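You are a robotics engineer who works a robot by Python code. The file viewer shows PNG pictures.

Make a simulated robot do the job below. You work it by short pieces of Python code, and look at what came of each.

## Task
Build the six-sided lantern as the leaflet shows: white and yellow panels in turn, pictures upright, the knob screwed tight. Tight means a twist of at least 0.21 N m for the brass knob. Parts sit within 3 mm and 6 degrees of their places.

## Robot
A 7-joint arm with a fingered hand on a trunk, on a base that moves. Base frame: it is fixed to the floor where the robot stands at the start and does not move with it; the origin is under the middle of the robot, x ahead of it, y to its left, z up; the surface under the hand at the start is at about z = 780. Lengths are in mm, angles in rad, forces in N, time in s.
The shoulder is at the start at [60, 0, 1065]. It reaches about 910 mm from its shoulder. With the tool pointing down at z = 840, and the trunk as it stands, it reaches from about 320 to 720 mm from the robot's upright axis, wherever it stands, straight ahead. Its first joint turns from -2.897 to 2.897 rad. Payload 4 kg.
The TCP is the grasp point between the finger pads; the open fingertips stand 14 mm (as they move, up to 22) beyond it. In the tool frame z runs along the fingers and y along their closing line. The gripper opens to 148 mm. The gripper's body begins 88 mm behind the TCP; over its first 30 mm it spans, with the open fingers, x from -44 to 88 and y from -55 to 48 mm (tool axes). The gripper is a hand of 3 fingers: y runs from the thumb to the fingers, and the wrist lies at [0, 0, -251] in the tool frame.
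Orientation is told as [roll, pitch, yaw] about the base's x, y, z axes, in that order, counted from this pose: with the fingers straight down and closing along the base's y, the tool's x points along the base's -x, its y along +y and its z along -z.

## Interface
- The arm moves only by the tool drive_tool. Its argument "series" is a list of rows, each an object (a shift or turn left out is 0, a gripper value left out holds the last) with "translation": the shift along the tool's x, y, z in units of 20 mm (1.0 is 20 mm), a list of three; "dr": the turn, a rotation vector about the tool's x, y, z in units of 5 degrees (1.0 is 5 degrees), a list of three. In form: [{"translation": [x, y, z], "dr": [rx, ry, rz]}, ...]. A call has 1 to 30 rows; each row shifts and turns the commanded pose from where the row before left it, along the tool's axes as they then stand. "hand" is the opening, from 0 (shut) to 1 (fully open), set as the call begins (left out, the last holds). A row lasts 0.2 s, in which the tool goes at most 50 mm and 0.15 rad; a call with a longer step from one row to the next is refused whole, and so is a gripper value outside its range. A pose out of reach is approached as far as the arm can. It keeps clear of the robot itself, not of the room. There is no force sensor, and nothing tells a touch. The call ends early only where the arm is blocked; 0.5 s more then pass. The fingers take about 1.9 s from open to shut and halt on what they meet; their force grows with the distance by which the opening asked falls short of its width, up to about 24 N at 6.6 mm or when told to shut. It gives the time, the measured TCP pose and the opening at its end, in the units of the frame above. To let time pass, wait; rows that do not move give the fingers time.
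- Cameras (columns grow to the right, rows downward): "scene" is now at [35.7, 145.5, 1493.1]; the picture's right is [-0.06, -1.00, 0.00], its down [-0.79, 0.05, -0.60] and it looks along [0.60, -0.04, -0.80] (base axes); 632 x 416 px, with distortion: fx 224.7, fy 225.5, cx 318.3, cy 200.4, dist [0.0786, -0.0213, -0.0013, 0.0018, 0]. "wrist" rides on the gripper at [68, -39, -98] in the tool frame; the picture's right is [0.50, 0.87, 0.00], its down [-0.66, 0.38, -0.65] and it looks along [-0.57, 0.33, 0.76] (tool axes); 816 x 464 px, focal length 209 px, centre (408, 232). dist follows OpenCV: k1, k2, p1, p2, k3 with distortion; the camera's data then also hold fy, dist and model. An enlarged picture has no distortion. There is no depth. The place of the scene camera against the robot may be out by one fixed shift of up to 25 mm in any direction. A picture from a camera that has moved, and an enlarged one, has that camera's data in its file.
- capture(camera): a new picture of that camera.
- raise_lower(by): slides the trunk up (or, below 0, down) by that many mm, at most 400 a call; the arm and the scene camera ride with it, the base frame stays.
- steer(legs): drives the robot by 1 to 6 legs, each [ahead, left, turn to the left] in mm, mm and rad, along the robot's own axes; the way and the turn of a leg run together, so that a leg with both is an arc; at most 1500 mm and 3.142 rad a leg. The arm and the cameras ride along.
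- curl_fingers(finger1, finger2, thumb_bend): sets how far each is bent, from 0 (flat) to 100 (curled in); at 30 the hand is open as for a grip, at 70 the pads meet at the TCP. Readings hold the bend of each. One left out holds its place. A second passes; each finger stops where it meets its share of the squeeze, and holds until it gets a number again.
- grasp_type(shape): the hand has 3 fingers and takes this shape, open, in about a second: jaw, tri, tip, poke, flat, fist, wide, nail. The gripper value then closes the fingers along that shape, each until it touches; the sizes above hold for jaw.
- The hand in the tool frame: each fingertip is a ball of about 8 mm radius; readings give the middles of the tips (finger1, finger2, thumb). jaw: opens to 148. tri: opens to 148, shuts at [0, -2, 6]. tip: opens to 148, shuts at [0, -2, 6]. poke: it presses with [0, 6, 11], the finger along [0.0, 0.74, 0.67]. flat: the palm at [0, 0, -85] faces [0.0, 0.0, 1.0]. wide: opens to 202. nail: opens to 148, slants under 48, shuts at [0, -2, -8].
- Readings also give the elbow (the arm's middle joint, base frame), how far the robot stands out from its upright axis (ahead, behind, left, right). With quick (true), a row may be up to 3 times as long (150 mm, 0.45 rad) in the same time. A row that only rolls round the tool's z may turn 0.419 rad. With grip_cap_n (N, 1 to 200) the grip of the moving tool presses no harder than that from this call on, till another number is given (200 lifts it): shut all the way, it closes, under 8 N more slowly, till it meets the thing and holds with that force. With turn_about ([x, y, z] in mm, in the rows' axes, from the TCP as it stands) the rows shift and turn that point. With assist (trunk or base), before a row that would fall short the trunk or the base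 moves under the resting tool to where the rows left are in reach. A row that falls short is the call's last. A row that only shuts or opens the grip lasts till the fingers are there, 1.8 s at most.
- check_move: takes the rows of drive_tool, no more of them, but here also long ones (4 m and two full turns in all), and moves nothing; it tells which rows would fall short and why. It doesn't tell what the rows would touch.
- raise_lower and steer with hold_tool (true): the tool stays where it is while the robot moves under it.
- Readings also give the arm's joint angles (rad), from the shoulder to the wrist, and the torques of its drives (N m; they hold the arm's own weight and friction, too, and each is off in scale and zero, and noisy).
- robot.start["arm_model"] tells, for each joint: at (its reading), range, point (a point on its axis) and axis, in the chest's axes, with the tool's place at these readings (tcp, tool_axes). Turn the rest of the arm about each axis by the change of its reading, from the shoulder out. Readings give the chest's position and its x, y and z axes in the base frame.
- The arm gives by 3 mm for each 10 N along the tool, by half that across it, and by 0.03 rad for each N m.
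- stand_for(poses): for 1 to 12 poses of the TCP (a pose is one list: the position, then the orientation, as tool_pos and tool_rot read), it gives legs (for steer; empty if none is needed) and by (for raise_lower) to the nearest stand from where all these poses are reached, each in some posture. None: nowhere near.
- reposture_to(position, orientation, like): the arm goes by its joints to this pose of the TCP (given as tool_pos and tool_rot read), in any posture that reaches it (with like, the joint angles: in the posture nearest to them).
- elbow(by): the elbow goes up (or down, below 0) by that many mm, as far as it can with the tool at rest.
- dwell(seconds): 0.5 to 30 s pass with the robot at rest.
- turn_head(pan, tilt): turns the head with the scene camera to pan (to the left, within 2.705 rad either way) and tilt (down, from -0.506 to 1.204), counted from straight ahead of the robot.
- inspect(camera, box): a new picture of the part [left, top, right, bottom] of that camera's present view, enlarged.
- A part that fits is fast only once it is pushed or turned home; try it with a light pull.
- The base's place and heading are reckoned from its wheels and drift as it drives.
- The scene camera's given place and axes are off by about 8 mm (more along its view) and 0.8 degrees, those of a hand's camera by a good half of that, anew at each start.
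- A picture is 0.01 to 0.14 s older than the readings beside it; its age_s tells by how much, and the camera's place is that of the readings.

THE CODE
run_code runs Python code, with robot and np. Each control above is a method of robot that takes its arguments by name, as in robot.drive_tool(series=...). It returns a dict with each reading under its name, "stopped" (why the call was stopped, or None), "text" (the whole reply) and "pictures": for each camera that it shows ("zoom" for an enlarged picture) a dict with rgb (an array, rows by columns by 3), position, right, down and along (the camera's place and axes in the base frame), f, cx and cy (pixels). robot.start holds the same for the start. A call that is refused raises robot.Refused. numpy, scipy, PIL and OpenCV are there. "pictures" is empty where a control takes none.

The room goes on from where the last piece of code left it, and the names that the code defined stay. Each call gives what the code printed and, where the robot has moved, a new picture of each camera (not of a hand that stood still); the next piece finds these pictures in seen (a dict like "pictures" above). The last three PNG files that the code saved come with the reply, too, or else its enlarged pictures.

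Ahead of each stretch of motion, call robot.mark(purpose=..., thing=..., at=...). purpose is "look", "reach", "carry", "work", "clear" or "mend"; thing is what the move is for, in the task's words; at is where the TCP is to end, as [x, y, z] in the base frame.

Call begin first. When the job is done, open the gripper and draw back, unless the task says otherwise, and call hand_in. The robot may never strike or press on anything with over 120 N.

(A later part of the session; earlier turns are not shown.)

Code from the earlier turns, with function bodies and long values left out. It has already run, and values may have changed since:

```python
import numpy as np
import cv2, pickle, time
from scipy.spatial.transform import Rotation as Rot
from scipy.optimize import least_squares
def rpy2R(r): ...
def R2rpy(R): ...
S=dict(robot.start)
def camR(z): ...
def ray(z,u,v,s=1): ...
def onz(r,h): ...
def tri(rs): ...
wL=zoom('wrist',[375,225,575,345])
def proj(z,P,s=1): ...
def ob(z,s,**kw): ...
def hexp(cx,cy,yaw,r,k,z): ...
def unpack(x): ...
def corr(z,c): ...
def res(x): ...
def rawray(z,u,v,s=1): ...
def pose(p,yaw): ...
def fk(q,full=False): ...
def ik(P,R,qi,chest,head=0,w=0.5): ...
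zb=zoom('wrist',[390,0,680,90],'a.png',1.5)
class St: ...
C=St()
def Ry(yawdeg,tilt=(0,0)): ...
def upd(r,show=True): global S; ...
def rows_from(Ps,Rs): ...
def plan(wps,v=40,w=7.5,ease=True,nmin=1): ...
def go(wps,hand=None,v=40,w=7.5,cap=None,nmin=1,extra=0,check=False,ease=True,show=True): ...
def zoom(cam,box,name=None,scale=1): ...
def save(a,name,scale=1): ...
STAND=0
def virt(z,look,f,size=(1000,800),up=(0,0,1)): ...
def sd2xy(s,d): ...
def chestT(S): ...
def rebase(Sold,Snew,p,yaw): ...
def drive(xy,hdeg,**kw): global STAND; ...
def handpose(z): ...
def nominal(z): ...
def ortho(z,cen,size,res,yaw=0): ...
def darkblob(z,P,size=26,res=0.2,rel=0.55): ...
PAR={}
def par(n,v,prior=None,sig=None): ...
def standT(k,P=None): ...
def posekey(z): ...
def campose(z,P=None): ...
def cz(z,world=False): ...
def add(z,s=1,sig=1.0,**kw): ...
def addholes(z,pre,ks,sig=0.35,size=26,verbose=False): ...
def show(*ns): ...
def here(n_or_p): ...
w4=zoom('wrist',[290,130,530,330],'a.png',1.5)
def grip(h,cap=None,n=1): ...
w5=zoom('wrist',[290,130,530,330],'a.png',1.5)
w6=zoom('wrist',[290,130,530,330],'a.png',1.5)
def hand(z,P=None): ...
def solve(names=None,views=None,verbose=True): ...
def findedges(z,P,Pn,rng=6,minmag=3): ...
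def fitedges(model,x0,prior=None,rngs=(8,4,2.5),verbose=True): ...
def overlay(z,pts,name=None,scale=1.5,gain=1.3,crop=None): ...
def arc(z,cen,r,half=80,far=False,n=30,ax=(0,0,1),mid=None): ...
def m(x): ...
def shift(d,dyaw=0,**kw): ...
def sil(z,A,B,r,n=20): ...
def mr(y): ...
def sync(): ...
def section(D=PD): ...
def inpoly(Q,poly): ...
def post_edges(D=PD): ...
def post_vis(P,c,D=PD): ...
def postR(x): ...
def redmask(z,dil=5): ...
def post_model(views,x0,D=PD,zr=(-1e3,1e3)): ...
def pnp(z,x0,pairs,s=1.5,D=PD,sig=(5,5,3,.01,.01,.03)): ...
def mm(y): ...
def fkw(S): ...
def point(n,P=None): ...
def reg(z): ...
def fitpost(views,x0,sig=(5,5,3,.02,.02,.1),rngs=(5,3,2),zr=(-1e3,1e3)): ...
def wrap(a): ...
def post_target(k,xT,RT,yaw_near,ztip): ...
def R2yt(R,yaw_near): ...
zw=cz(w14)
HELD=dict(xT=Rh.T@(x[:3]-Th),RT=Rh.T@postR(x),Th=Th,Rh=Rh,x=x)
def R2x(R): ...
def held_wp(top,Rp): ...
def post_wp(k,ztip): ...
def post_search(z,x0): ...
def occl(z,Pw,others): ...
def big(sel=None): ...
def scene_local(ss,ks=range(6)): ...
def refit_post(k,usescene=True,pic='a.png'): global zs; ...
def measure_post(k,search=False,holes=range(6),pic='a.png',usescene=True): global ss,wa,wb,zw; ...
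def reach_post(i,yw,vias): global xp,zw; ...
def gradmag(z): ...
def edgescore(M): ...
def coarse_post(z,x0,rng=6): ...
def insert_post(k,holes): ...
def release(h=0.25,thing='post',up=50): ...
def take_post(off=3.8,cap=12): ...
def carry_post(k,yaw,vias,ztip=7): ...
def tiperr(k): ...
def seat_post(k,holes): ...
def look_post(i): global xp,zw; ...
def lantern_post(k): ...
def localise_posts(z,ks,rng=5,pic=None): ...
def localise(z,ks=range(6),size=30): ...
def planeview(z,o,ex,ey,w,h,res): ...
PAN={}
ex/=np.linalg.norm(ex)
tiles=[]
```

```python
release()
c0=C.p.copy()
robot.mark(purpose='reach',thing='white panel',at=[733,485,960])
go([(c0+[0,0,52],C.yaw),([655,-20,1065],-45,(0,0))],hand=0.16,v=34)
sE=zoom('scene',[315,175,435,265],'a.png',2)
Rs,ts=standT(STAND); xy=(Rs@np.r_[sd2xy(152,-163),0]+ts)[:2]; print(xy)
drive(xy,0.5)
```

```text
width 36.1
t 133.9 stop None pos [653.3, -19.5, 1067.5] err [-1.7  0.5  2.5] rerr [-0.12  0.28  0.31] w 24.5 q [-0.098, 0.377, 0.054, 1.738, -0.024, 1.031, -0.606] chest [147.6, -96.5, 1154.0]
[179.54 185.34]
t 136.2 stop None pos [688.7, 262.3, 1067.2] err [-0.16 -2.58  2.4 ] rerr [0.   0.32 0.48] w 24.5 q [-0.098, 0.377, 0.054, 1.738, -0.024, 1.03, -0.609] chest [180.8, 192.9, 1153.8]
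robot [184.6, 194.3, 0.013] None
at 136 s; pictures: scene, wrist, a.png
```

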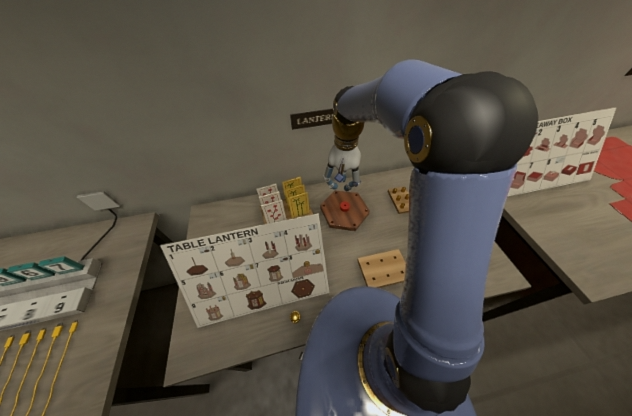

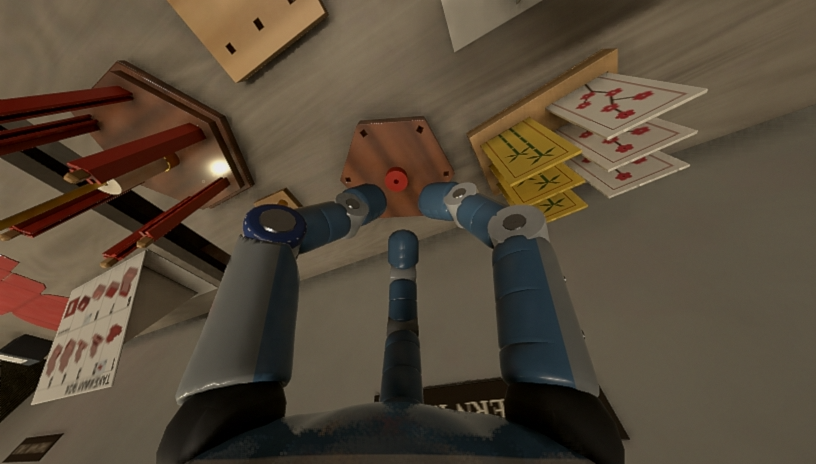

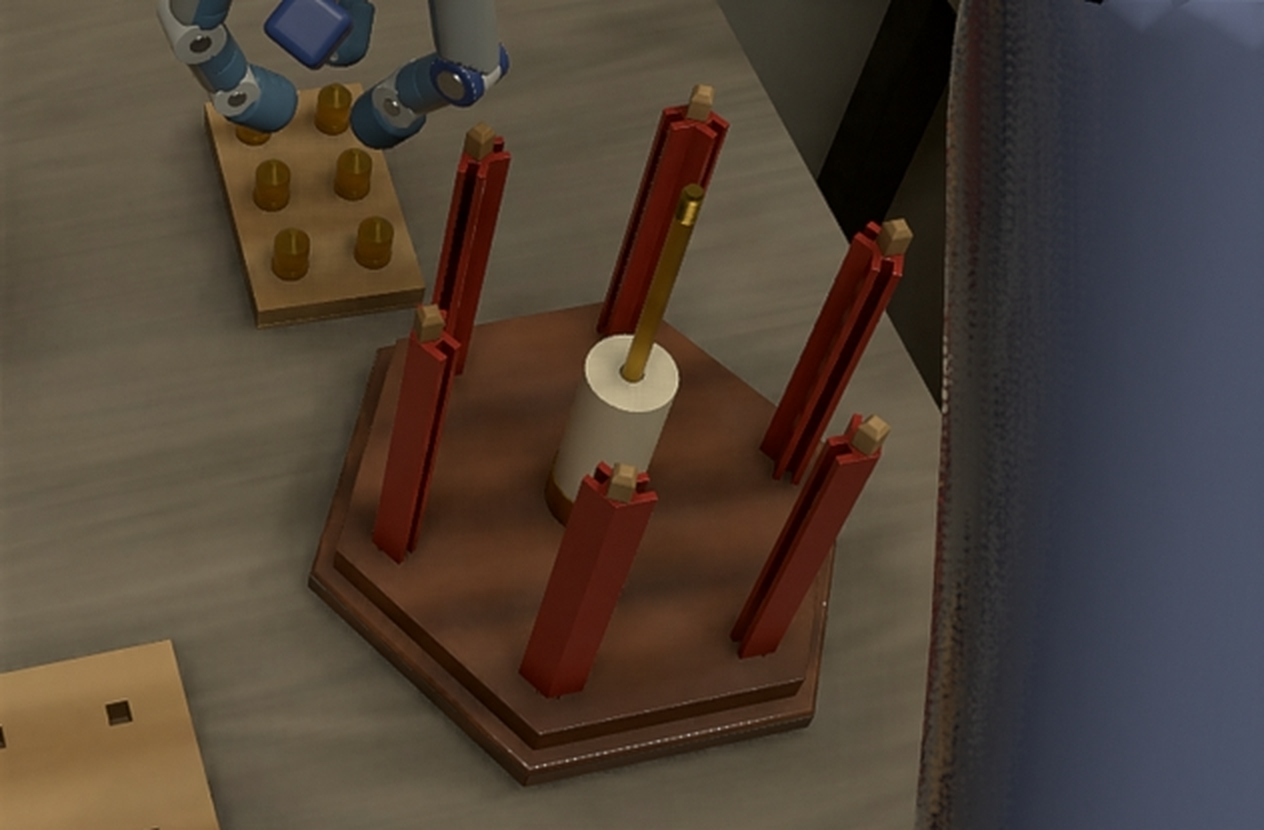

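```python
wSL=zoom('wrist',[320,110,490,225]); reg(wSL); wSP=zoom('wrist',[460,40,720,230],'a.png',1.5); wSB=zoom('wrist',[0,50,270,280],'c.png',1.5); sSL=zoom('scene',[290,170,395,239]); sSP=zoom('scene',[235,160,340,229],'b.png',2)
par('st3',PAR['st2'].copy(),np.zeros(3),[30,30,.05])
d=[b[0]-point(f'lh{k}') for k in range(6) for b in [darkblob(cz(sSL,True),point(f'lh{k}'),50)] if b is not None]; print(d)
PAR['st3']=PAR['st3']+np.r_[np.median(d,0)[:2],0]
addholes(sSL,'lh',range(6)); addholes(wSL,'lh',range(6),0.5)
solve(['st3',posekey(wSL)],views=[sSL,wSL]); show('st3',posekey(wSL))
overlay(cz(wSP),[here(PAR[n]) for n in PAR if n[0] in 'yw' and len(n)==3],'a.png'); overlay(cz(wSB),[here(point(f'bh{k}')+[0,0,164.9]) for k in range(6)]+[here('rodtop')],'c.png')
```

```text
[array([-0.12,  9.59,  0.  ]), array([-0.59,  9.34,  0.  ]), array([-0.31,  8.69,  0.  ]), array([0.06, 8.81, 0.  ]), array([0.47, 9.04, 0.  ]), array([0.4 , 9.48, 0.  ])]
rms 0.38 outliers []
st3 [ 4.48 15.3   0.02] +- [0.24 0.18 0.  ]
hp136.2 [ 0.25 -0.24  0.12 -0.03 -0.04 -0.01] +- [0.31 0.3  0.33 0.05 0.05 0.05]
at 136 s; pictures: b.png, a.png, c.png
```

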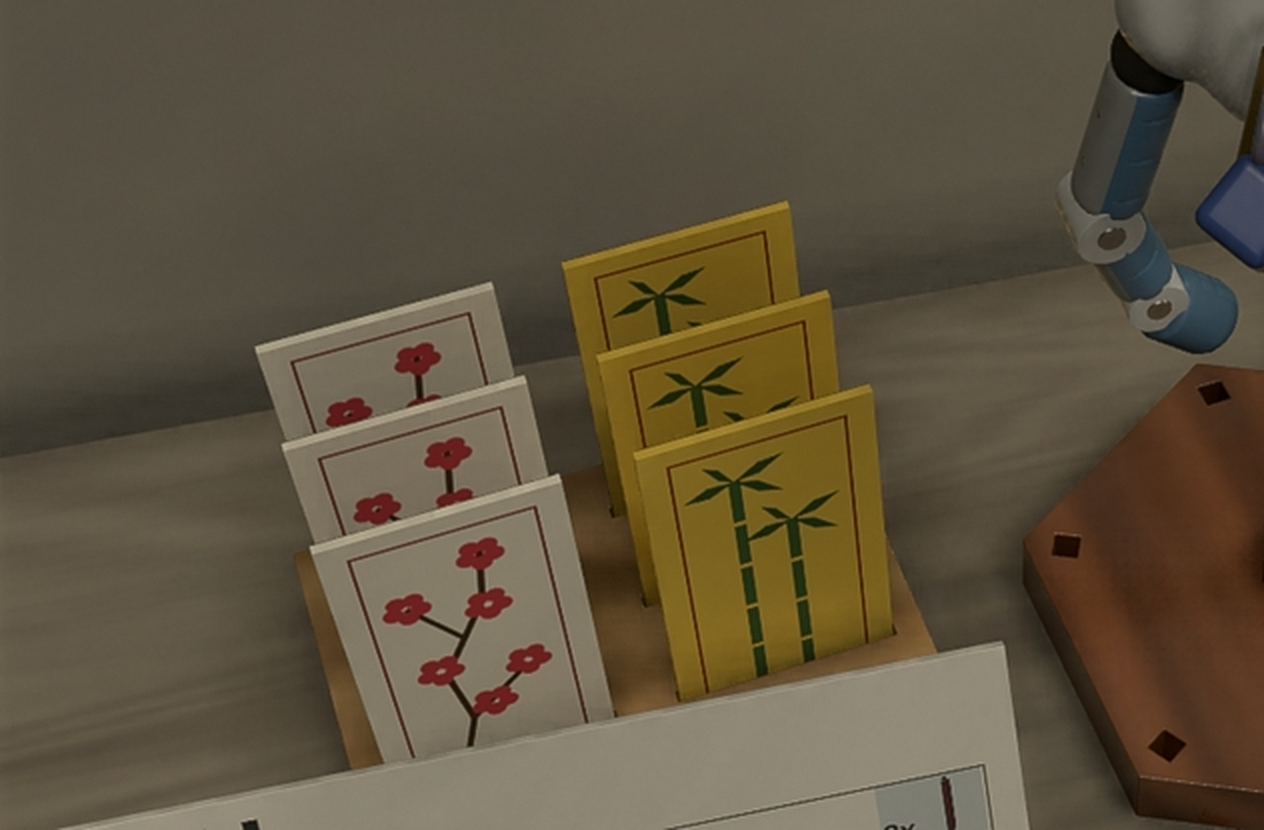

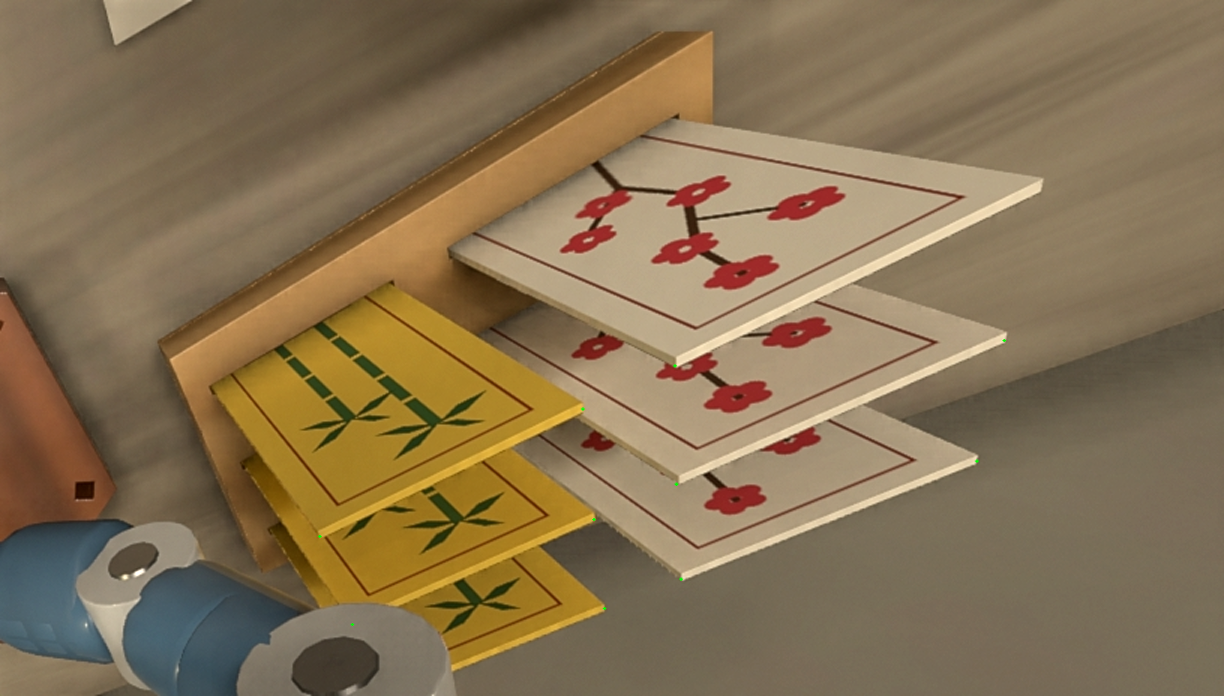

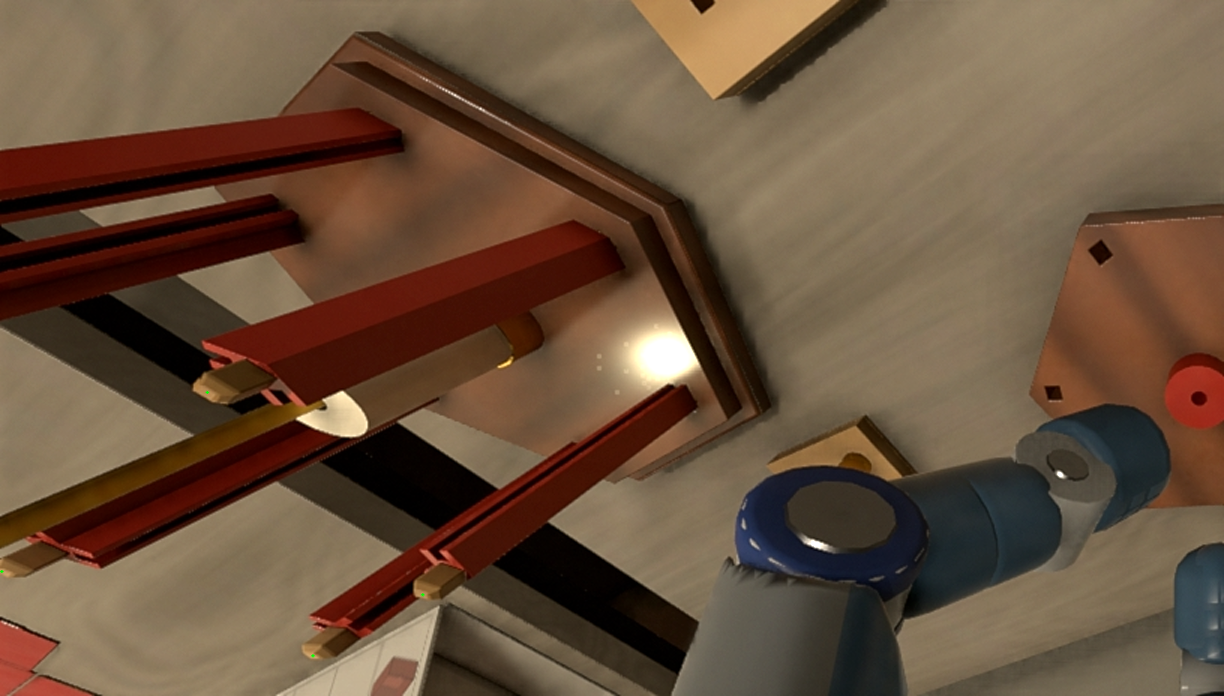

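```python
PN=dict(W=76.5,t=3.,H=149.)
def panel_edges(c,D=PN,zmin=-1e3):
    """visible edges of the panel (origin top middle, x normal, z up) from camera place c"""
    W,t,H=D['W']/2,D['t']/2,D['H']; E=[]
    for sx in(1,-1):
        fx=sx*c[0]>1.5
        for sy in(1,-1):
            if fx or sy*c[1]>38: E+=[([sx*t,sy*W,-H*a],[0,0,1]) for a in np.r_[np.linspace(.02,.8,10),.85,.89,.92,.95,.98]]
        E+=[([sx*t,W*a,0],[0,1,0]) for a in np.linspace(-.95,.95,14)]
        if fx: E+=[([sx*t,W*a,-H],[0,1,0]) for a in np.linspace(-.95,.95,14)]
    for sy in(1,-1):
        E+=[([t*a,sy*W,0],[1,0,0]) for a in(-.4,0,.4)]
        if sy*c[1]>38: E+=[([t*a,sy*W,-H],[1,0,0]) for a in(-.4,0,.4)]
    return np.array([e[0] for e in E],float),np.array([e[1] for e in E],float)
def blocked_by_panel(z,Pw,x):
    R=postR(x); c=R.T@(z['position']-x[:3]); Q=(Pw-x[:3])@R; s=-Q[:,0]/(c[0]-Q[:,0]); N=Q+(c-Q)*s[:,None]
    return (s>0.002)&(s<1)&(np.abs(N[:,1])<PN['W']/2+2)&(N[:,2]<3)&(N[:,2]>-PN['H']-2)
def bluemask(z,dil=4):
    if 'blue' not in z:
        im=cv2.GaussianBlur(z['rgb'],(0,0),1).astype(float); z['blue']=(im[...,2]>im[...,0]*1.02+1).astype(np.uint8)
    return cv2.dilate(z['blue'],np.ones((2*dil+1,2*dil+1),np.uint8))
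def inview(z,Pw,m=3):
    q=proj(z,Pw).astype(int); H,W=z['rgb'].shape[:2]; v=(q[:,0]>m)&(q[:,0]<W-m)&(q[:,1]>m)&(q[:,1]<H-m)
    return v&(bluemask(z)[np.clip(q[:,1],0,H-1),np.clip(q[:,0],0,W-1)]==0)
def panel_model(views,x0,zmin=-1e3,others=()):
    R=postR(x0); sel=[]
    for z in views:
        c=R.T@(z['position']-x0[:3]); P,t=panel_edges(c); Pw=P@R.T+x0[:3]; v=inview(z,Pw)&(P[:,2]>zmin)
        for o in others: v&=~blocked_by_panel(z,Pw,o)
        sel.append((c,v,P,t))
    def m(x,D=None):
        R=postR(x); out=[]
        for z,(c,v,P,t) in zip(views,sel):
            if D is not None: P,t=panel_edges(c,D)
            out.append((z,P[v]@R.T+x[:3],(P[v]+.2*t[v])@R.T+x[:3]))
        return out
    return m
GAM=np.arctan2(ex[0],-ex[1])+PAR['st3'][2]; nrm=np.array([np.cos(GAM),np.sin(GAM),0]); print(np.degrees(GAM))
RX={a:np.r_[here(PAN[a])-1.0*nrm,0,0,GAM] for a in PAN}
vw=[cz(wSP),cz(sSP)]
for a in RX:
    m=panel_model(vw,RX[a],-115,[RX[b] for b in RX if b!=a]); y0=np.r_[RX[a],76.5,3]
    y=fitedges(lambda y:m(y[:6],dict(W=y[6],t=y[7],H=149)),y0,prior=lambda y:(y-y0)/[3,3,3,.02,.02,.05,2,1],rngs=(4,2,1.5),verbose=False)
    print(a,y[:3],np.degrees(y[3:6]),y[6:]); RX[a]=y[:6]
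BETA=np.degrees(PAR['base'][2]+PAR['st3'][2]); print(BETA,here('rodtop'))
def side(j): return (here(f'bh{j}')+here(f'bh{(j+1)%6}'))/2
cch,Ach=chestT(S); hd=np.arctan2(Ach[1,0],Ach[0,0]); qn=np.array(S['joint angles'])
for j in range(6):
    nz=BETA+30+60*j; yw=-72+((nz-90+72+90)%180-90)
    q,e=ik(side(j)*[1,1,0]+[0,0,1130],Ry(yw),qn,cch,hd,w=0.05); print(j,round(nz%360),side(j),round(yw),q,round(e,2))
for a in RX:
    q,e=ik(RX[a][:3]+[0,0,20],Ry(-72),qn,cch,hd,w=0.05); print(a,q,round(e,2))
```

```text
17.602017595490953
w0 [727.72 502.37 933.35] [-0.54  1.93 17.57] [76.91  3.29]
w1 [767.69 514.92 933.45] [-0.32  1.64 17.65] [76.82  3.34]
w2 [809.23 528.01 933.51] [-0.66  2.   17.46] [76.96  0.02]
y0 [757.61 406.98 933.41] [-0.56  2.04 17.52] [76.63  3.28]
y1 [797.36 419.51 933.71] [-0.35  1.08 17.44] [76.63  3.23]
y2 [839.11 432.43 933.55] [-1.39  5.34 17.7 ] [77.01  0.03]
39.75617450953219 [ 635.46 -140.37 1021.57]
0 70 [662.42 -67.26 812.79] -20 [ 0.56  0.44 -0.01  1.44  0.01  1.27 -1.78] 0.0
1 130 [585.63 -80.47 812.79] -140 [ 0.33  0.3  -0.44  1.68  0.13  1.19  0.09] 0.0
2 190 [ 558.66 -153.57  812.79] -80 [ 0.63  0.38 -0.28  1.55  0.11  1.23 -1.09] 0.0
3 250 [ 608.5  -213.47  812.79] -20 [ 0.86  0.62  0.02  1.15 -0.01  1.38 -2.05] 0.0
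4 310 [ 685.29 -200.27  812.79] -140 [ 0.64  0.82 -0.25  0.81  0.18  1.53  0.08] 0.0
5 10 [ 712.25 -127.16  812.79] -80 [ 0.55  0.7  -0.12  1.    0.08  1.44 -0.81] 0.0
w0 [-0.58  0.88 -0.05  1.25  0.04  1.02  0.23] 0.0
w1 [-0.55  1.02 -0.04  0.96  0.03  1.16  0.22] 0.0
w2 [-0.52  1.3  -0.    0.4   0.    1.44  0.22] 0.0
y0 [-0.41  0.82 -0.05  1.35  0.05  0.97  0.05] 0.0
y1 [-0.39  0.96 -0.04  1.09  0.04  1.1   0.05] 0.0
y2 [-0.37  1.16 -0.02  0.69  0.02  1.3   0.06] 0.0
at 136 s; pictures: none, as the robot has not moved
```

```python
PN.update(W=76.75,t=3.25)
for a,b,c_ in(('w2','w1','w0'),('y2','y1','y0')): RX[a]=np.r_[2*RX[b][:3]-RX[c_][:3],RX[c_][3:]]
LEFT=set(RX)
def coarse_model(m,x0,dirs,rng=5,step=0.4):
    M=m(x0); g=np.arange(-rng,rng+.01,step)
    sc=np.array([[edgescore([(z,A+a*dirs[0]+b*dirs[1],B+a*dirs[0]+b*dirs[1]) for z,A,B in M]) for b in g] for a in g]); i,j=np.unravel_index(sc.argmax(),sc.shape)
    x=x0.copy(); x[:3]+=g[i]*dirs[0]+g[j]*dirs[1]; return x
def reach_panel(a,vias,thing):
    global xp,zw
    x0=RX[a]; tg=x0[:3]+2.3*nrm+[0,0,23]; yw=np.degrees(GAM)-90
    robot.mark(purpose='reach',thing=thing,at=[float(tg[0]),float(tg[1]),923])
    go(vias+[(tg+[0,0,14],yw,(0,0)),(tg,yw,(0,0))],hand=0.15,v=38)
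    wa=zoom('wrist',[290,50,530,270]); reg(wa); zw=cz(wa); Th,Rh=hand(wa)
    oth=[RX[b] for b in LEFT if b!=a]
    m=panel_model([zw],x0,-115,oth); x=coarse_model(m,x0,np.eye(3)[:2]); m=panel_model([zw],x,-115,oth)
    xp=fitedges(m,x,prior=lambda y:(y-x)/[3,3,1.5,.02,.02,.03],rngs=(5,3,2)); print('panel-pred',xp[:3]-x0[:3],np.degrees(xp[3:]),'in tool',Rh.T@(xp[:3]-Th))
    HELD.update(Th=Th,Rh=Rh,cp=C.p.copy(),cR=C.R.copy())
    overlay(zw,[m(xp)[0][1]],'a.png',1.5,1.3,crop=(250,0,1000,696))
C.p=hand(wSL)[0]-[0,0,1.5]; C.yaw+=0.3; C.R=Ry(C.yaw,C.tilt)
reach_panel('w0',[([725,370,1030],-58)],'white panel')
```

```text
t 138.3 stop None pos [727.9, 504.4, 955.8] err [-2.01  1.34 -0.55] rerr [-0.32  0.26 -0.02] w 21.4 q [-0.553, 0.88, 0.005, 1.227, -0.007, 1.04, 0.265] chest [182.0, 192.6, 1153.6]
edge fit: n 57 median 0.09 p85 0.21
panel-pred [-2.82  1.16  0.88] [-0.47  2.03 17.44] in tool [-0.01 -3.86 22.38]
at 138 s; pictures: scene, wrist, a.png
```

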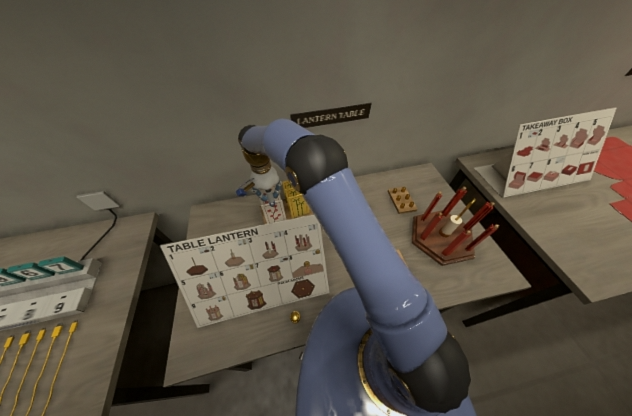

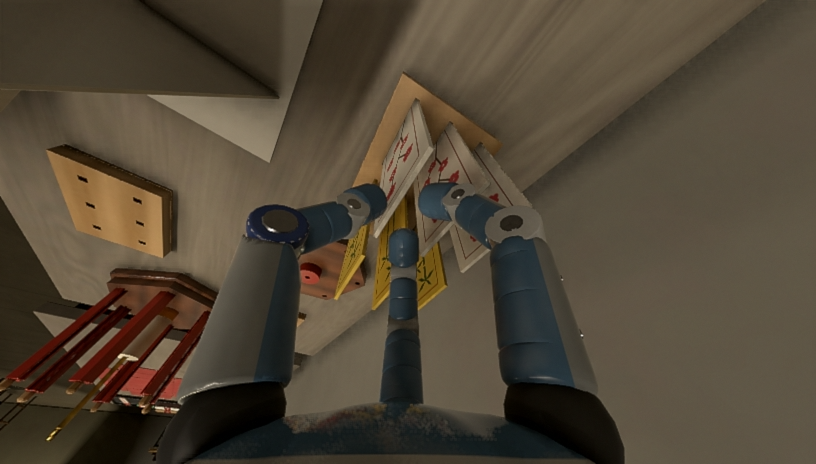

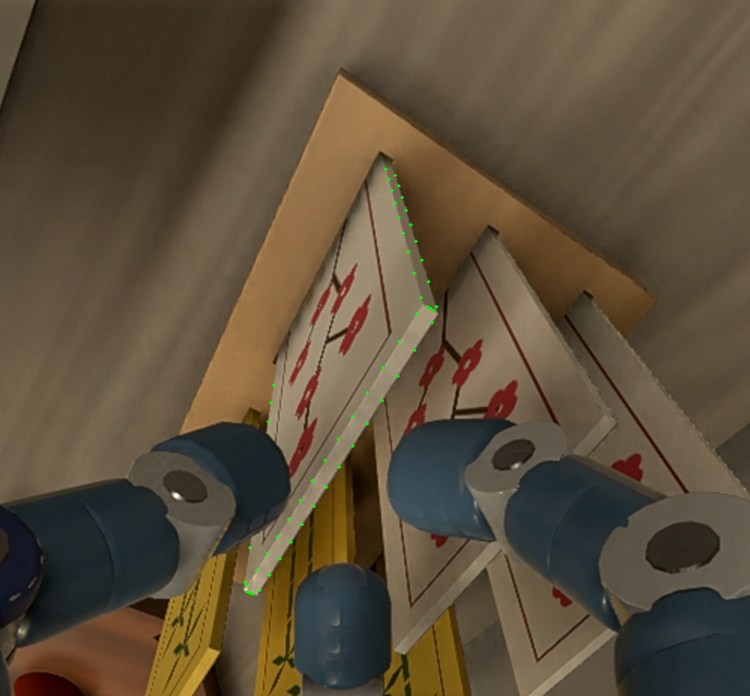

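```python
def take_panel(a,thing,cap=20,lift=42):
    LEFT.discard(a)
    tg=xp[:3]+postR(xp)@[2.2,0,-10]; d=tg-HELD['Th']
    go([(C.p+d*[1,1,0.35],C.yaw),(C.p+d,C.yaw)],v=14,show=False)
    grip(0,cap)
    robot.mark(purpose='carry',thing=thing,at=[float(C.p[0]),float(C.p[1]),float(C.p[2]+lift)])
    go([(C.p+[0,0,lift],C.yaw)],v=12,ease=False); print(S['fingertips'])
take_panel('w0','white panel')
wh=zoom('wrist',[320,90,500,290],'a.png',1.5); reg(wh); sh=zoom('scene',[220,160,325,229],'b.png',2)
```

```text
t 141.0 stop None pos [725.0, 503.0, 922.6] err [-2.9   0.66 -1.31] rerr [-0.32  0.26  0.03] w 3.3 q [-0.552, 0.92, 0.005, 1.258, -0.007, 0.969, 0.265] chest [181.8, 192.4, 1153.6]
[[4.7, 4.6, 5.1], [-5.4, 4.5, 4.4], [-0.1, -9.2, 5.1]] [71.0, 71.0, 68.0]
t 142.4 stop None pos [726.9, 503.5, 966.4] err [-1.    1.16  0.49] rerr [-0.32  0.26  0.03] w 3.4 q [-0.55, 0.857, 0.007, 1.236, -0.009, 1.052, 0.265] chest [181.9, 192.5, 1153.6]
[[5.9, 4.0, 4.3], [-5.4, 4.5, 4.4], [-0.1, -9.2, 5.1]]
at 142 s; pictures: scene, wrist, a.png, b.png
```

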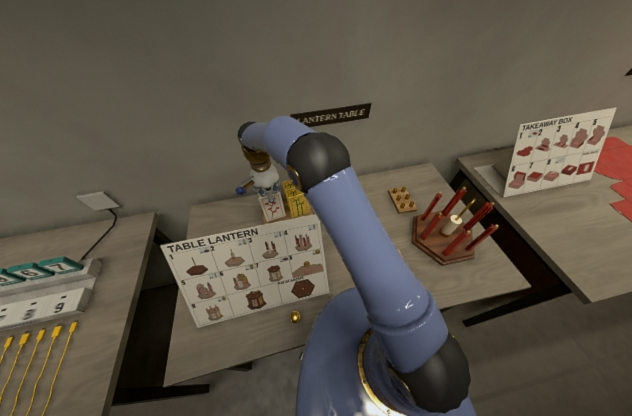

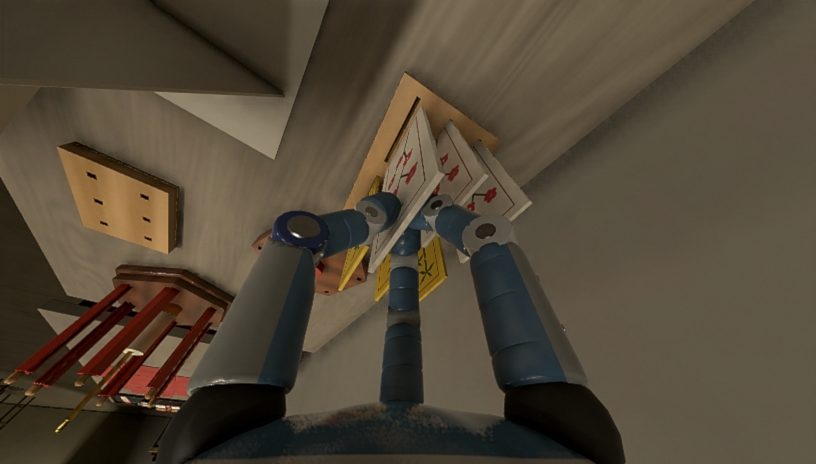

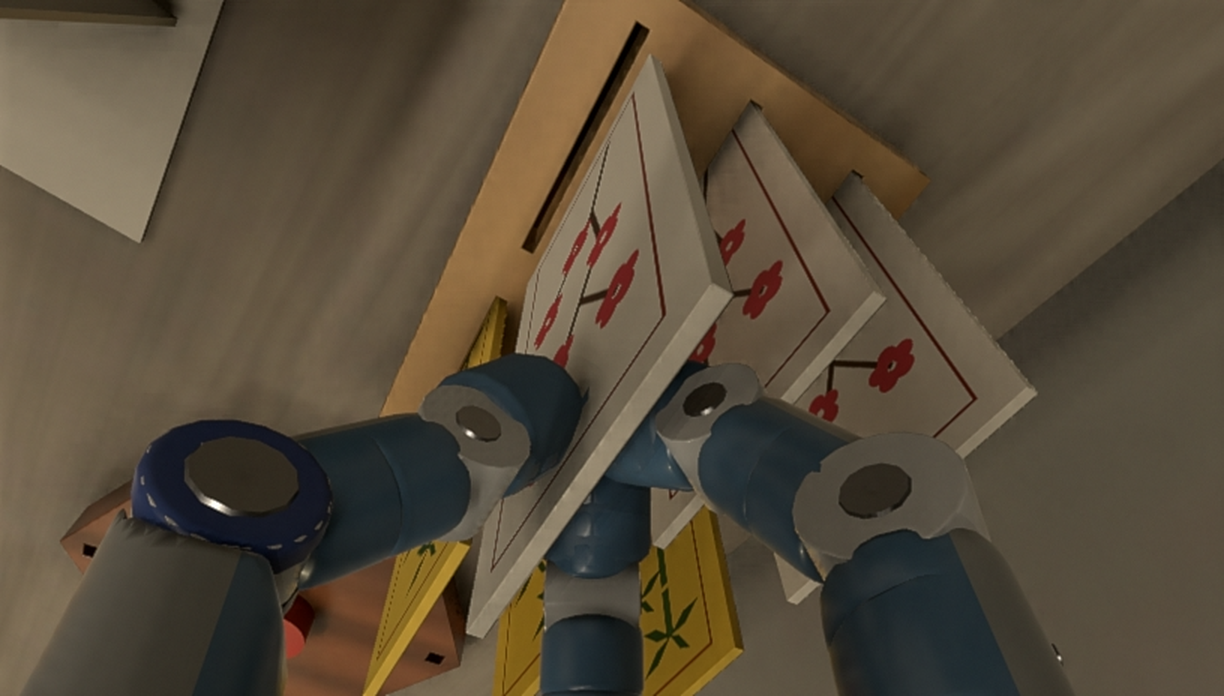

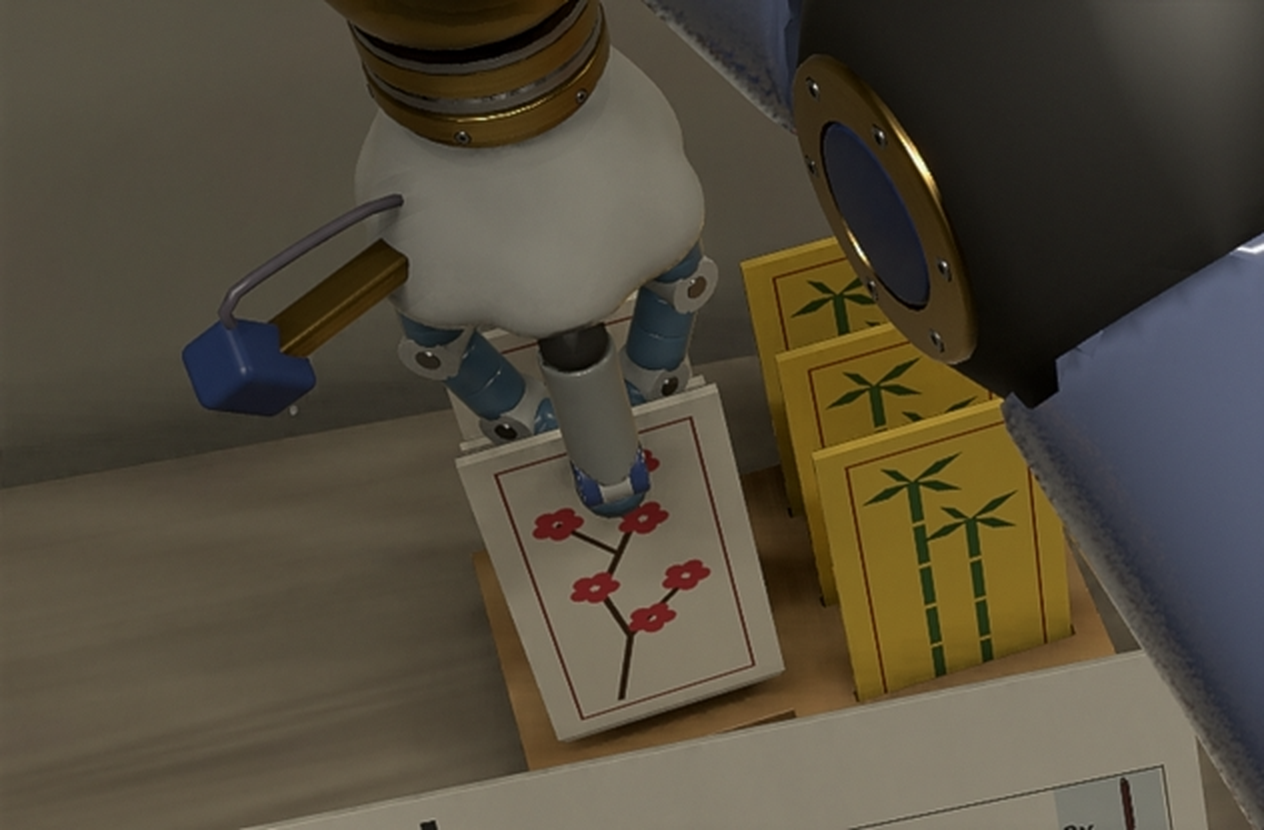

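```python
zw=cz(wh); zs=cz(sh); Th,Rh=hand(wh)
def ppnp(z,x0,pairs,s=1.5):
    def f(x):
        P=np.array([[a*PN['t']/2,b*PN['W']/2,-c*PN['H']] for (a,b,c),_ in pairs])@postR(x).T+x[:3]
        return np.r_[((proj(z,P,s)-[p[1] for p in pairs])/1.5).ravel(),(x-x0)/[5,5,3,.1,.1,.1]]
    r=least_squares(f,x0); print('pnp',np.abs(r.fun).max().round(1)); return r.x
x=ppnp(zw,np.r_[Th+[0,0,10],0,0,GAM],[((-1,1,0),(712,285)),((1,1,0),(733,293)),((-1,-1,0),(466,631)),((-1,1,1),(650,55)),((-1,-1,1),(527,285))])
mw=panel_model([zw],x); x=fitedges(mw,x,rngs=(4,2)); print(x[:3],np.degrees(x[3:]))
ms=panel_model([zs],x); xs_=coarse_model(ms,x,np.eye(3)[:2]); print(xs_[:3]-x[:3])
y0=np.r_[x,76.75,3.25,149,xs_[:3]-x[:3]]
def mm(y): D=dict(W=y[6],t=y[7],H=y[8]); return mw(y[:6],D)+ms(y[:6]+np.r_[y[9:],0,0,0],D)
y=fitedges(mm,y0,prior=lambda y:np.r_[(y[6]-76.75)/0.15,y[9:]/2],rngs=(5,3,2)); print(y[:3],np.degrees(y[3:6]),y[6:])
print('in tool',Rh.T@(y[:3]-Th))
overlay(zw,[mm(y)[0][1]],'a.png',2,1.3,crop=(500,0,1100,900)); overlay(zs,[mm(y)[1][1]],'b.png',3,1.3,crop=(600,500,1300,1200))
```

```text
pnp 1.5
edge fit: n 83 median 0.18 p85 0.39
[724.12 503.59 977.08] [-0.72 -0.21 17.3 ]
[ 2.6 -1.4  0. ]
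edge fit: n 153 median 0.11 p85 0.29
[724.09 503.6  977.15] [-0.65 -0.12 17.36] [ 76.76   3.23 147.58   1.95  -1.07   0.45]
in tool [  1.24  -3.02 -10.76]
at 142 s; pictures: a.png, b.png
```

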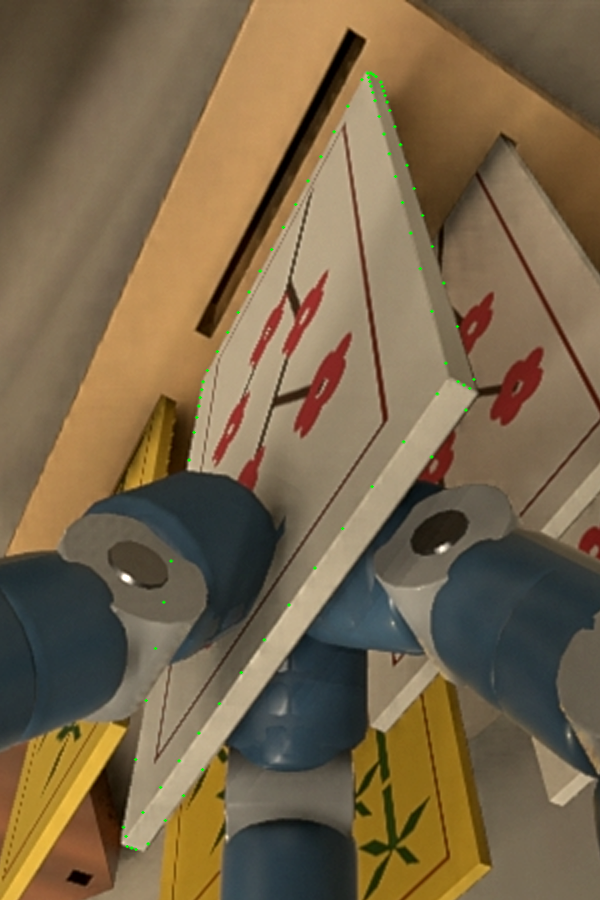

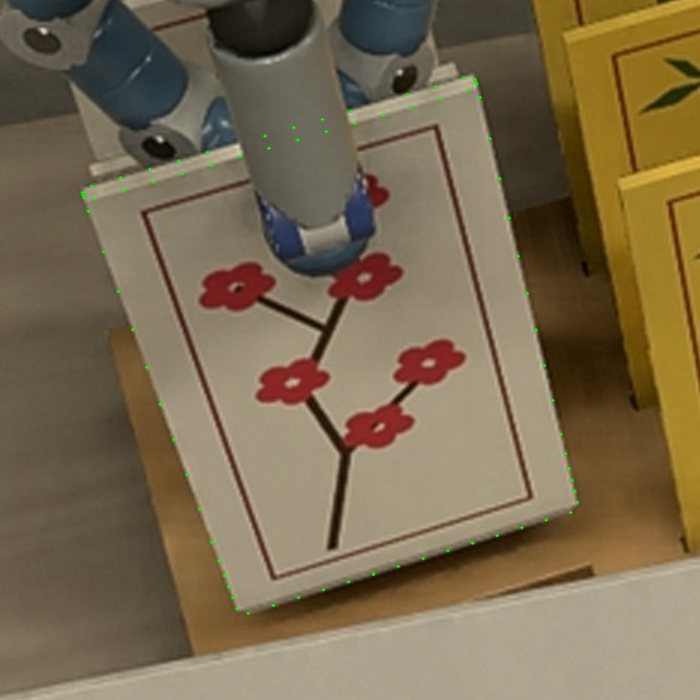

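```python
PN.update(W=76.8,t=3.22,H=147.9)
x=fitedges(mw,y[:6],rngs=(3,2)); mw=panel_model([zw],x); x=fitedges(mw,x,rngs=(3,2))
HELD.update(xT=Rh.T@(x[:3]-Th),RT=Rh.T@postR(x),Th=Th,Rh=Rh,x=x,cp=C.p.copy(),cR=C.R.copy()); PXT0,PRT0=HELD['xT'].copy(),HELD['RT'].copy(); print(PXT0)
def side_az(j,yaw):
    nz=BETA+30+60*j; return yaw+90+((nz-yaw-90+90)%180-90)   # azimuth of the panel's normal for this hand yaw
def carry_panel(j,yaw,vias,thing,gap=19):
    Rp=Rot.from_euler('z',np.radians(side_az(j,yaw))).as_matrix(); R=Rp@HELD['RT'].T
    top=side(j)+[0,0,150.9+gap+PN['H']]; P_=top-R@HELD['xT']; yw,tl=R2yt(R,yaw); y0=C.yaw; c0=C.p.copy()
    pts=[np.array(v,float) for v in vias]; L=np.cumsum([np.linalg.norm((b-a)[:2]) for a,b in zip([c0]+pts,pts+[P_])]); L=np.clip((L-120)/(L[-1]-120),0,1)
    wp=[(p,y0+(yw-y0)*l,tl*l) for p,l in zip(pts,L)]+[(P_,yw,tl)]
    r=go(wp,check=True)
    if 'every row is in reach' not in r['text']: return
    robot.mark(purpose='carry',thing=thing,at=[float(P_[0]),float(P_[1]),951])
    go(wp,v=36)
carry_panel(4,-140,[[710,495,1030],[700,420,1110],[705,150,1140],[718,-70,1140],[705,-170,1134]],'white panel')
wa=zoom('wrist',[320,90,500,290],'a.png',1.5); wb=zoom('wrist',[335,80,471,190],'b.png',1.5); reg(wa)
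```

```text
edge fit: n 83 median 0.17 p85 0.39
edge fit: n 83 median 0.15 p85 0.34
[  1.2   -3.   -10.71]
22 rows: every row is in reach
fingertips at the last pose, as now bent (base frame): [[694.0, -201.0, 1116.0], [685.0, -208.0, 1116.0], [681.0, -195.0, 1116.0]]
t 147.9 stop None pos [687.5, -202.5, 1122.0] err [1.14 0.76 2.14] rerr [-0.26  0.24  0.16] w 3.4 q [0.59, 0.843, -0.375, 0.812, 0.281, 1.525, 0.021] chest [181.9, 192.2, 1153.6]
at 148 s; pictures: scene, wrist, a.png, b.png
```

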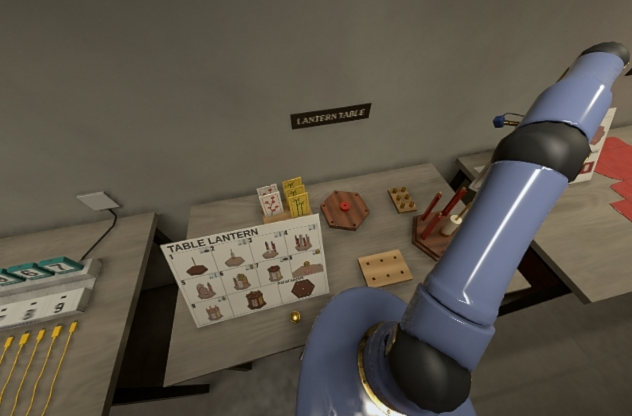

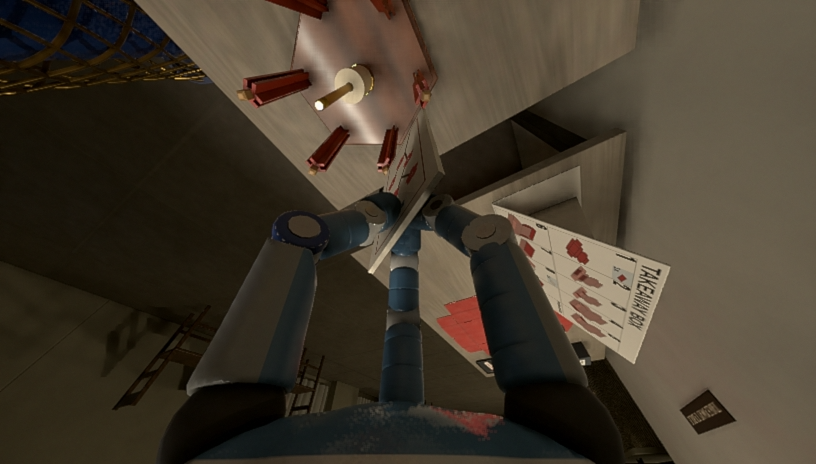

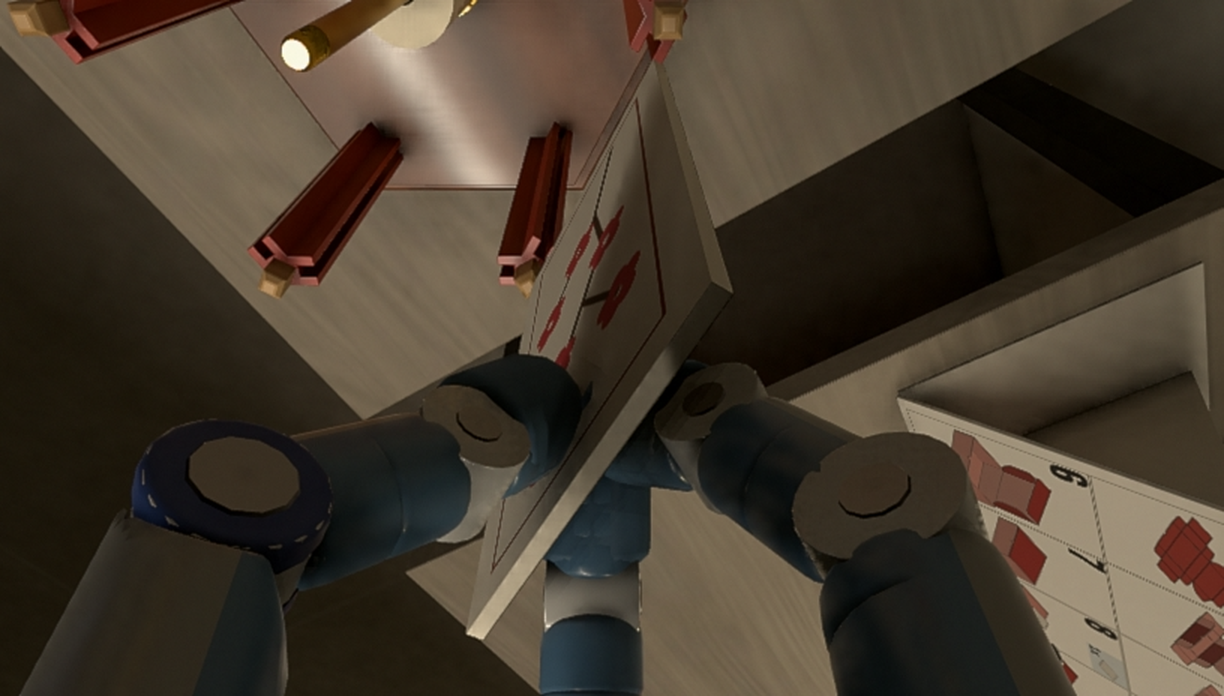

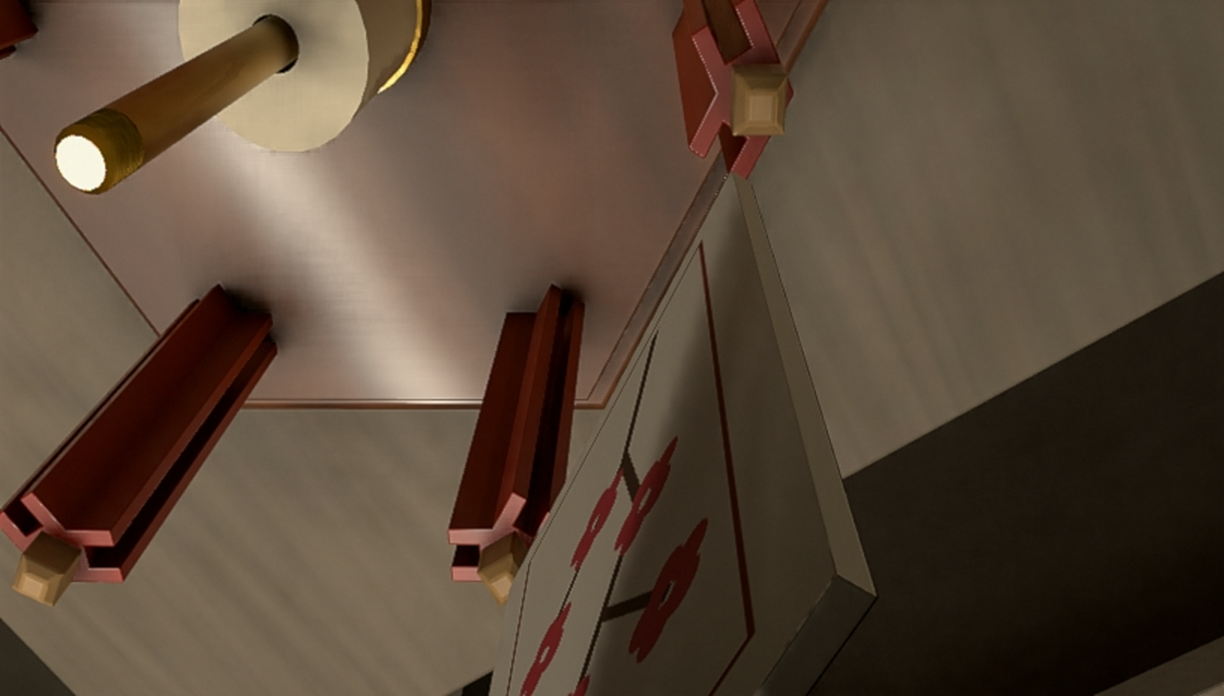

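```python
SET=[]   # sides that hold a panel
def set_panel_x(j): return np.r_[side(j)+[0,0,0.9+PN['H']],0,0,np.radians(BETA+30+60*j)]
def lantern_model(z,XS,blockers,zr=(-1e3,1e3)):
    P,t=post_edges(); out={}
    for k,x in XS.items():
        R=postR(x); Pw=P@R.T+x[:3]; v=post_vis(P,R.T@(z['position']-x[:3]))&(P[:,2]>=zr[0])&(P[:,2]<=zr[1])&inview(z,Pw)
        for b in blockers: v&=~blocked_by_panel(z,Pw,b)
        v&=occl(z,Pw,[o for kk,o in XS.items() if kk!=k])
        q=proj(z,Pw).astype(int);H,W=z['rgb'].shape[:2]; v&=redmask(z,8)[np.clip(q[:,1],0,H-1),np.clip(q[:,0],0,W-1)]>0
        out[k]=(P[v],t[v])
    return out
def measure_panel(j,pic='a.png',first=False,inside=False):
    global zw,zb,wa,wb,wc_
    wa=zoom('wrist',[330,95,490,285]); reg(wa); wb=zoom('wrist',[340,78,476,190]); wc_=zoom('wrist',[215,0,600,219])
    key=posekey(wa); Th,Rh=hand(wa); x=np.r_[Th+Rh@HELD['xT'],R2x(Rh@HELD['RT'])]
    blockers=[x]+[set_panel_x(i) for i in SET]
    # 1: where the camera is against all posts
    zc=cz(wc_); XS={k:lantern_post(k) for k in range(6)}; L=lantern_model(zc,XS,blockers)
    A=np.vstack([L[k][0]@postR(XS[k]).T+XS[k][:3] for k in L]); B=np.vstack([(L[k][0]+.2*L[k][1])@postR(XS[k]).T+XS[k][:3] for k in L]); c0=zc['position']
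    def m(y): M=Rot.from_rotvec(y[3:]).as_matrix(); return [(zc,(A-c0)@M.T+c0+y[:3],(B-c0)@M.T+c0+y[:3])]
    y=coarse_model(m,np.zeros(6),np.eye(3)[:2],rng=6,step=.5)
    y=fitedges(m,y,prior=lambda y:np.r_[y[2]/0.7,y[3:]/0.0006],rngs=(3,2,1.5),verbose=False)
    PAR[key]=PAR[key]-y; print('hand corr',PAR[key][:3],np.degrees(PAR[key][3:]))
    # 2: the panel
    zw,zb=cz(wa),cz(wb); Th,Rh=hand(wa); x0=np.r_[Th+Rh@HELD['xT'],R2x(Rh@HELD['RT'])]; x=x0
    for rr in((6,3),(2,1.5)):
        mp=panel_model([zw,zb],x,zmin=-1e3 if not inside else -(x[2]-lantern_post(0)[2])+3)
        x=fitedges(mp,x,prior=lambda y:(y-x0)/[1,1,.5,.01,.01,.01],rngs=rr,verbose=rr[0]==2)
    HELD.update(xT=Rh.T@(x[:3]-Th),RT=Rh.T@postR(x),Th=Th,Rh=Rh,x=x,cp=C.p.copy(),cR=C.R.copy())
    print('in tool',HELD['xT'],np.degrees(Rot.from_matrix(HELD['RT']@PRT0.T).as_rotvec()))
    # 3: the two post tops
    ks=[j,(j+1)%6]; L=lantern_model(zb,XS,[x]+blockers[1:],zr=(-30,20)); G=[];dots=[]
    for k,sg in zip(ks,(1,-1)):
        Pk,tk=L[k]; xk0=XS[k]
        def mk(y): xx=xk0+np.r_[y[:2],0,0,0,y[2]]; R=postR(xx); return [(zb,Pk@R.T+xx[:3],(Pk+.2*tk)@R.T+xx[:3])]
        yk=fitedges(mk,np.zeros(3),prior=lambda y:y/[2,2,.03],rngs=(5,3,2),verbose=False) if len(Pk)>8 else np.zeros(3)
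        xk=xk0+np.r_[yk[:2],0,0,0,yk[2]]; G.append(xk[:3]+postR(xk)@(6.6*np.array([-.5,sg*.866025,0]))); dots.append(mk(yk)[0][1])
        print('post',k,'n',len(Pk),'off',yk[:2],np.degrees(yk[2]).round(1))
    G=np.array(G); e=G[1]-G[0]; gapw=np.linalg.norm(e)+1.2; e/=np.linalg.norm(e); R=postR(x)
    if e@R[:,1]<0: e=-e; G=G[::-1]
    n=np.cross(e,[0,0,1]); HELD.update(G=G,mid=G.mean(0),Rg=np.c_[n,e,[0,0,1]])
    cs=[x[:3]+R@[0,s*PN['W']/2,-PN['H']] for s in(-1,1)]
    HELD['err']=np.array([HELD['Rg'].T@(c-g) for c,g in zip(cs,G)])
    print('groove span',gapw.round(2),'corner errors [across, along, up]: far',HELD['err'][0],'near',HELD['err'][1],'tilt',HELD['Rg'].T[:2,:2]@np.degrees(x[3:5]))
    A_=overlay(zb,[mp(x)[1][1]]+dots,None,1.5,1.4,crop=(330,0,900,696)); B_=overlay(zw,[mp(x)[0][1]],None,1.5,1.4,crop=(380,0,850,696))
    save(np.hstack([A_,B_]),pic)
def panel_wp(gap,lean=0):
    return held_wp(HELD['mid']+[0,0,gap+PN['H']],HELD['Rg'])
measure_panel(4)
```

```text
hand corr [-2.34 -0.07  0.3 ] [-0.05  0.01  0.18]
edge fit: n 142 median 0.2 p85 0.86
in tool [  1.33  -3.04 -10.84] [-0.66 -0.25 -0.13]
post 4 n 65 off [ 0.37 -0.17] -0.1
post 5 n 73 off [-0.12  0.05] 0.1
groove span 77.74 corner errors [across, along, up]: far [ 1.24 -1.83 22.16] near [ 1.09 -1.58 21.29] tilt [-0.65 -0.75]
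at 148 s; pictures: a.png
```

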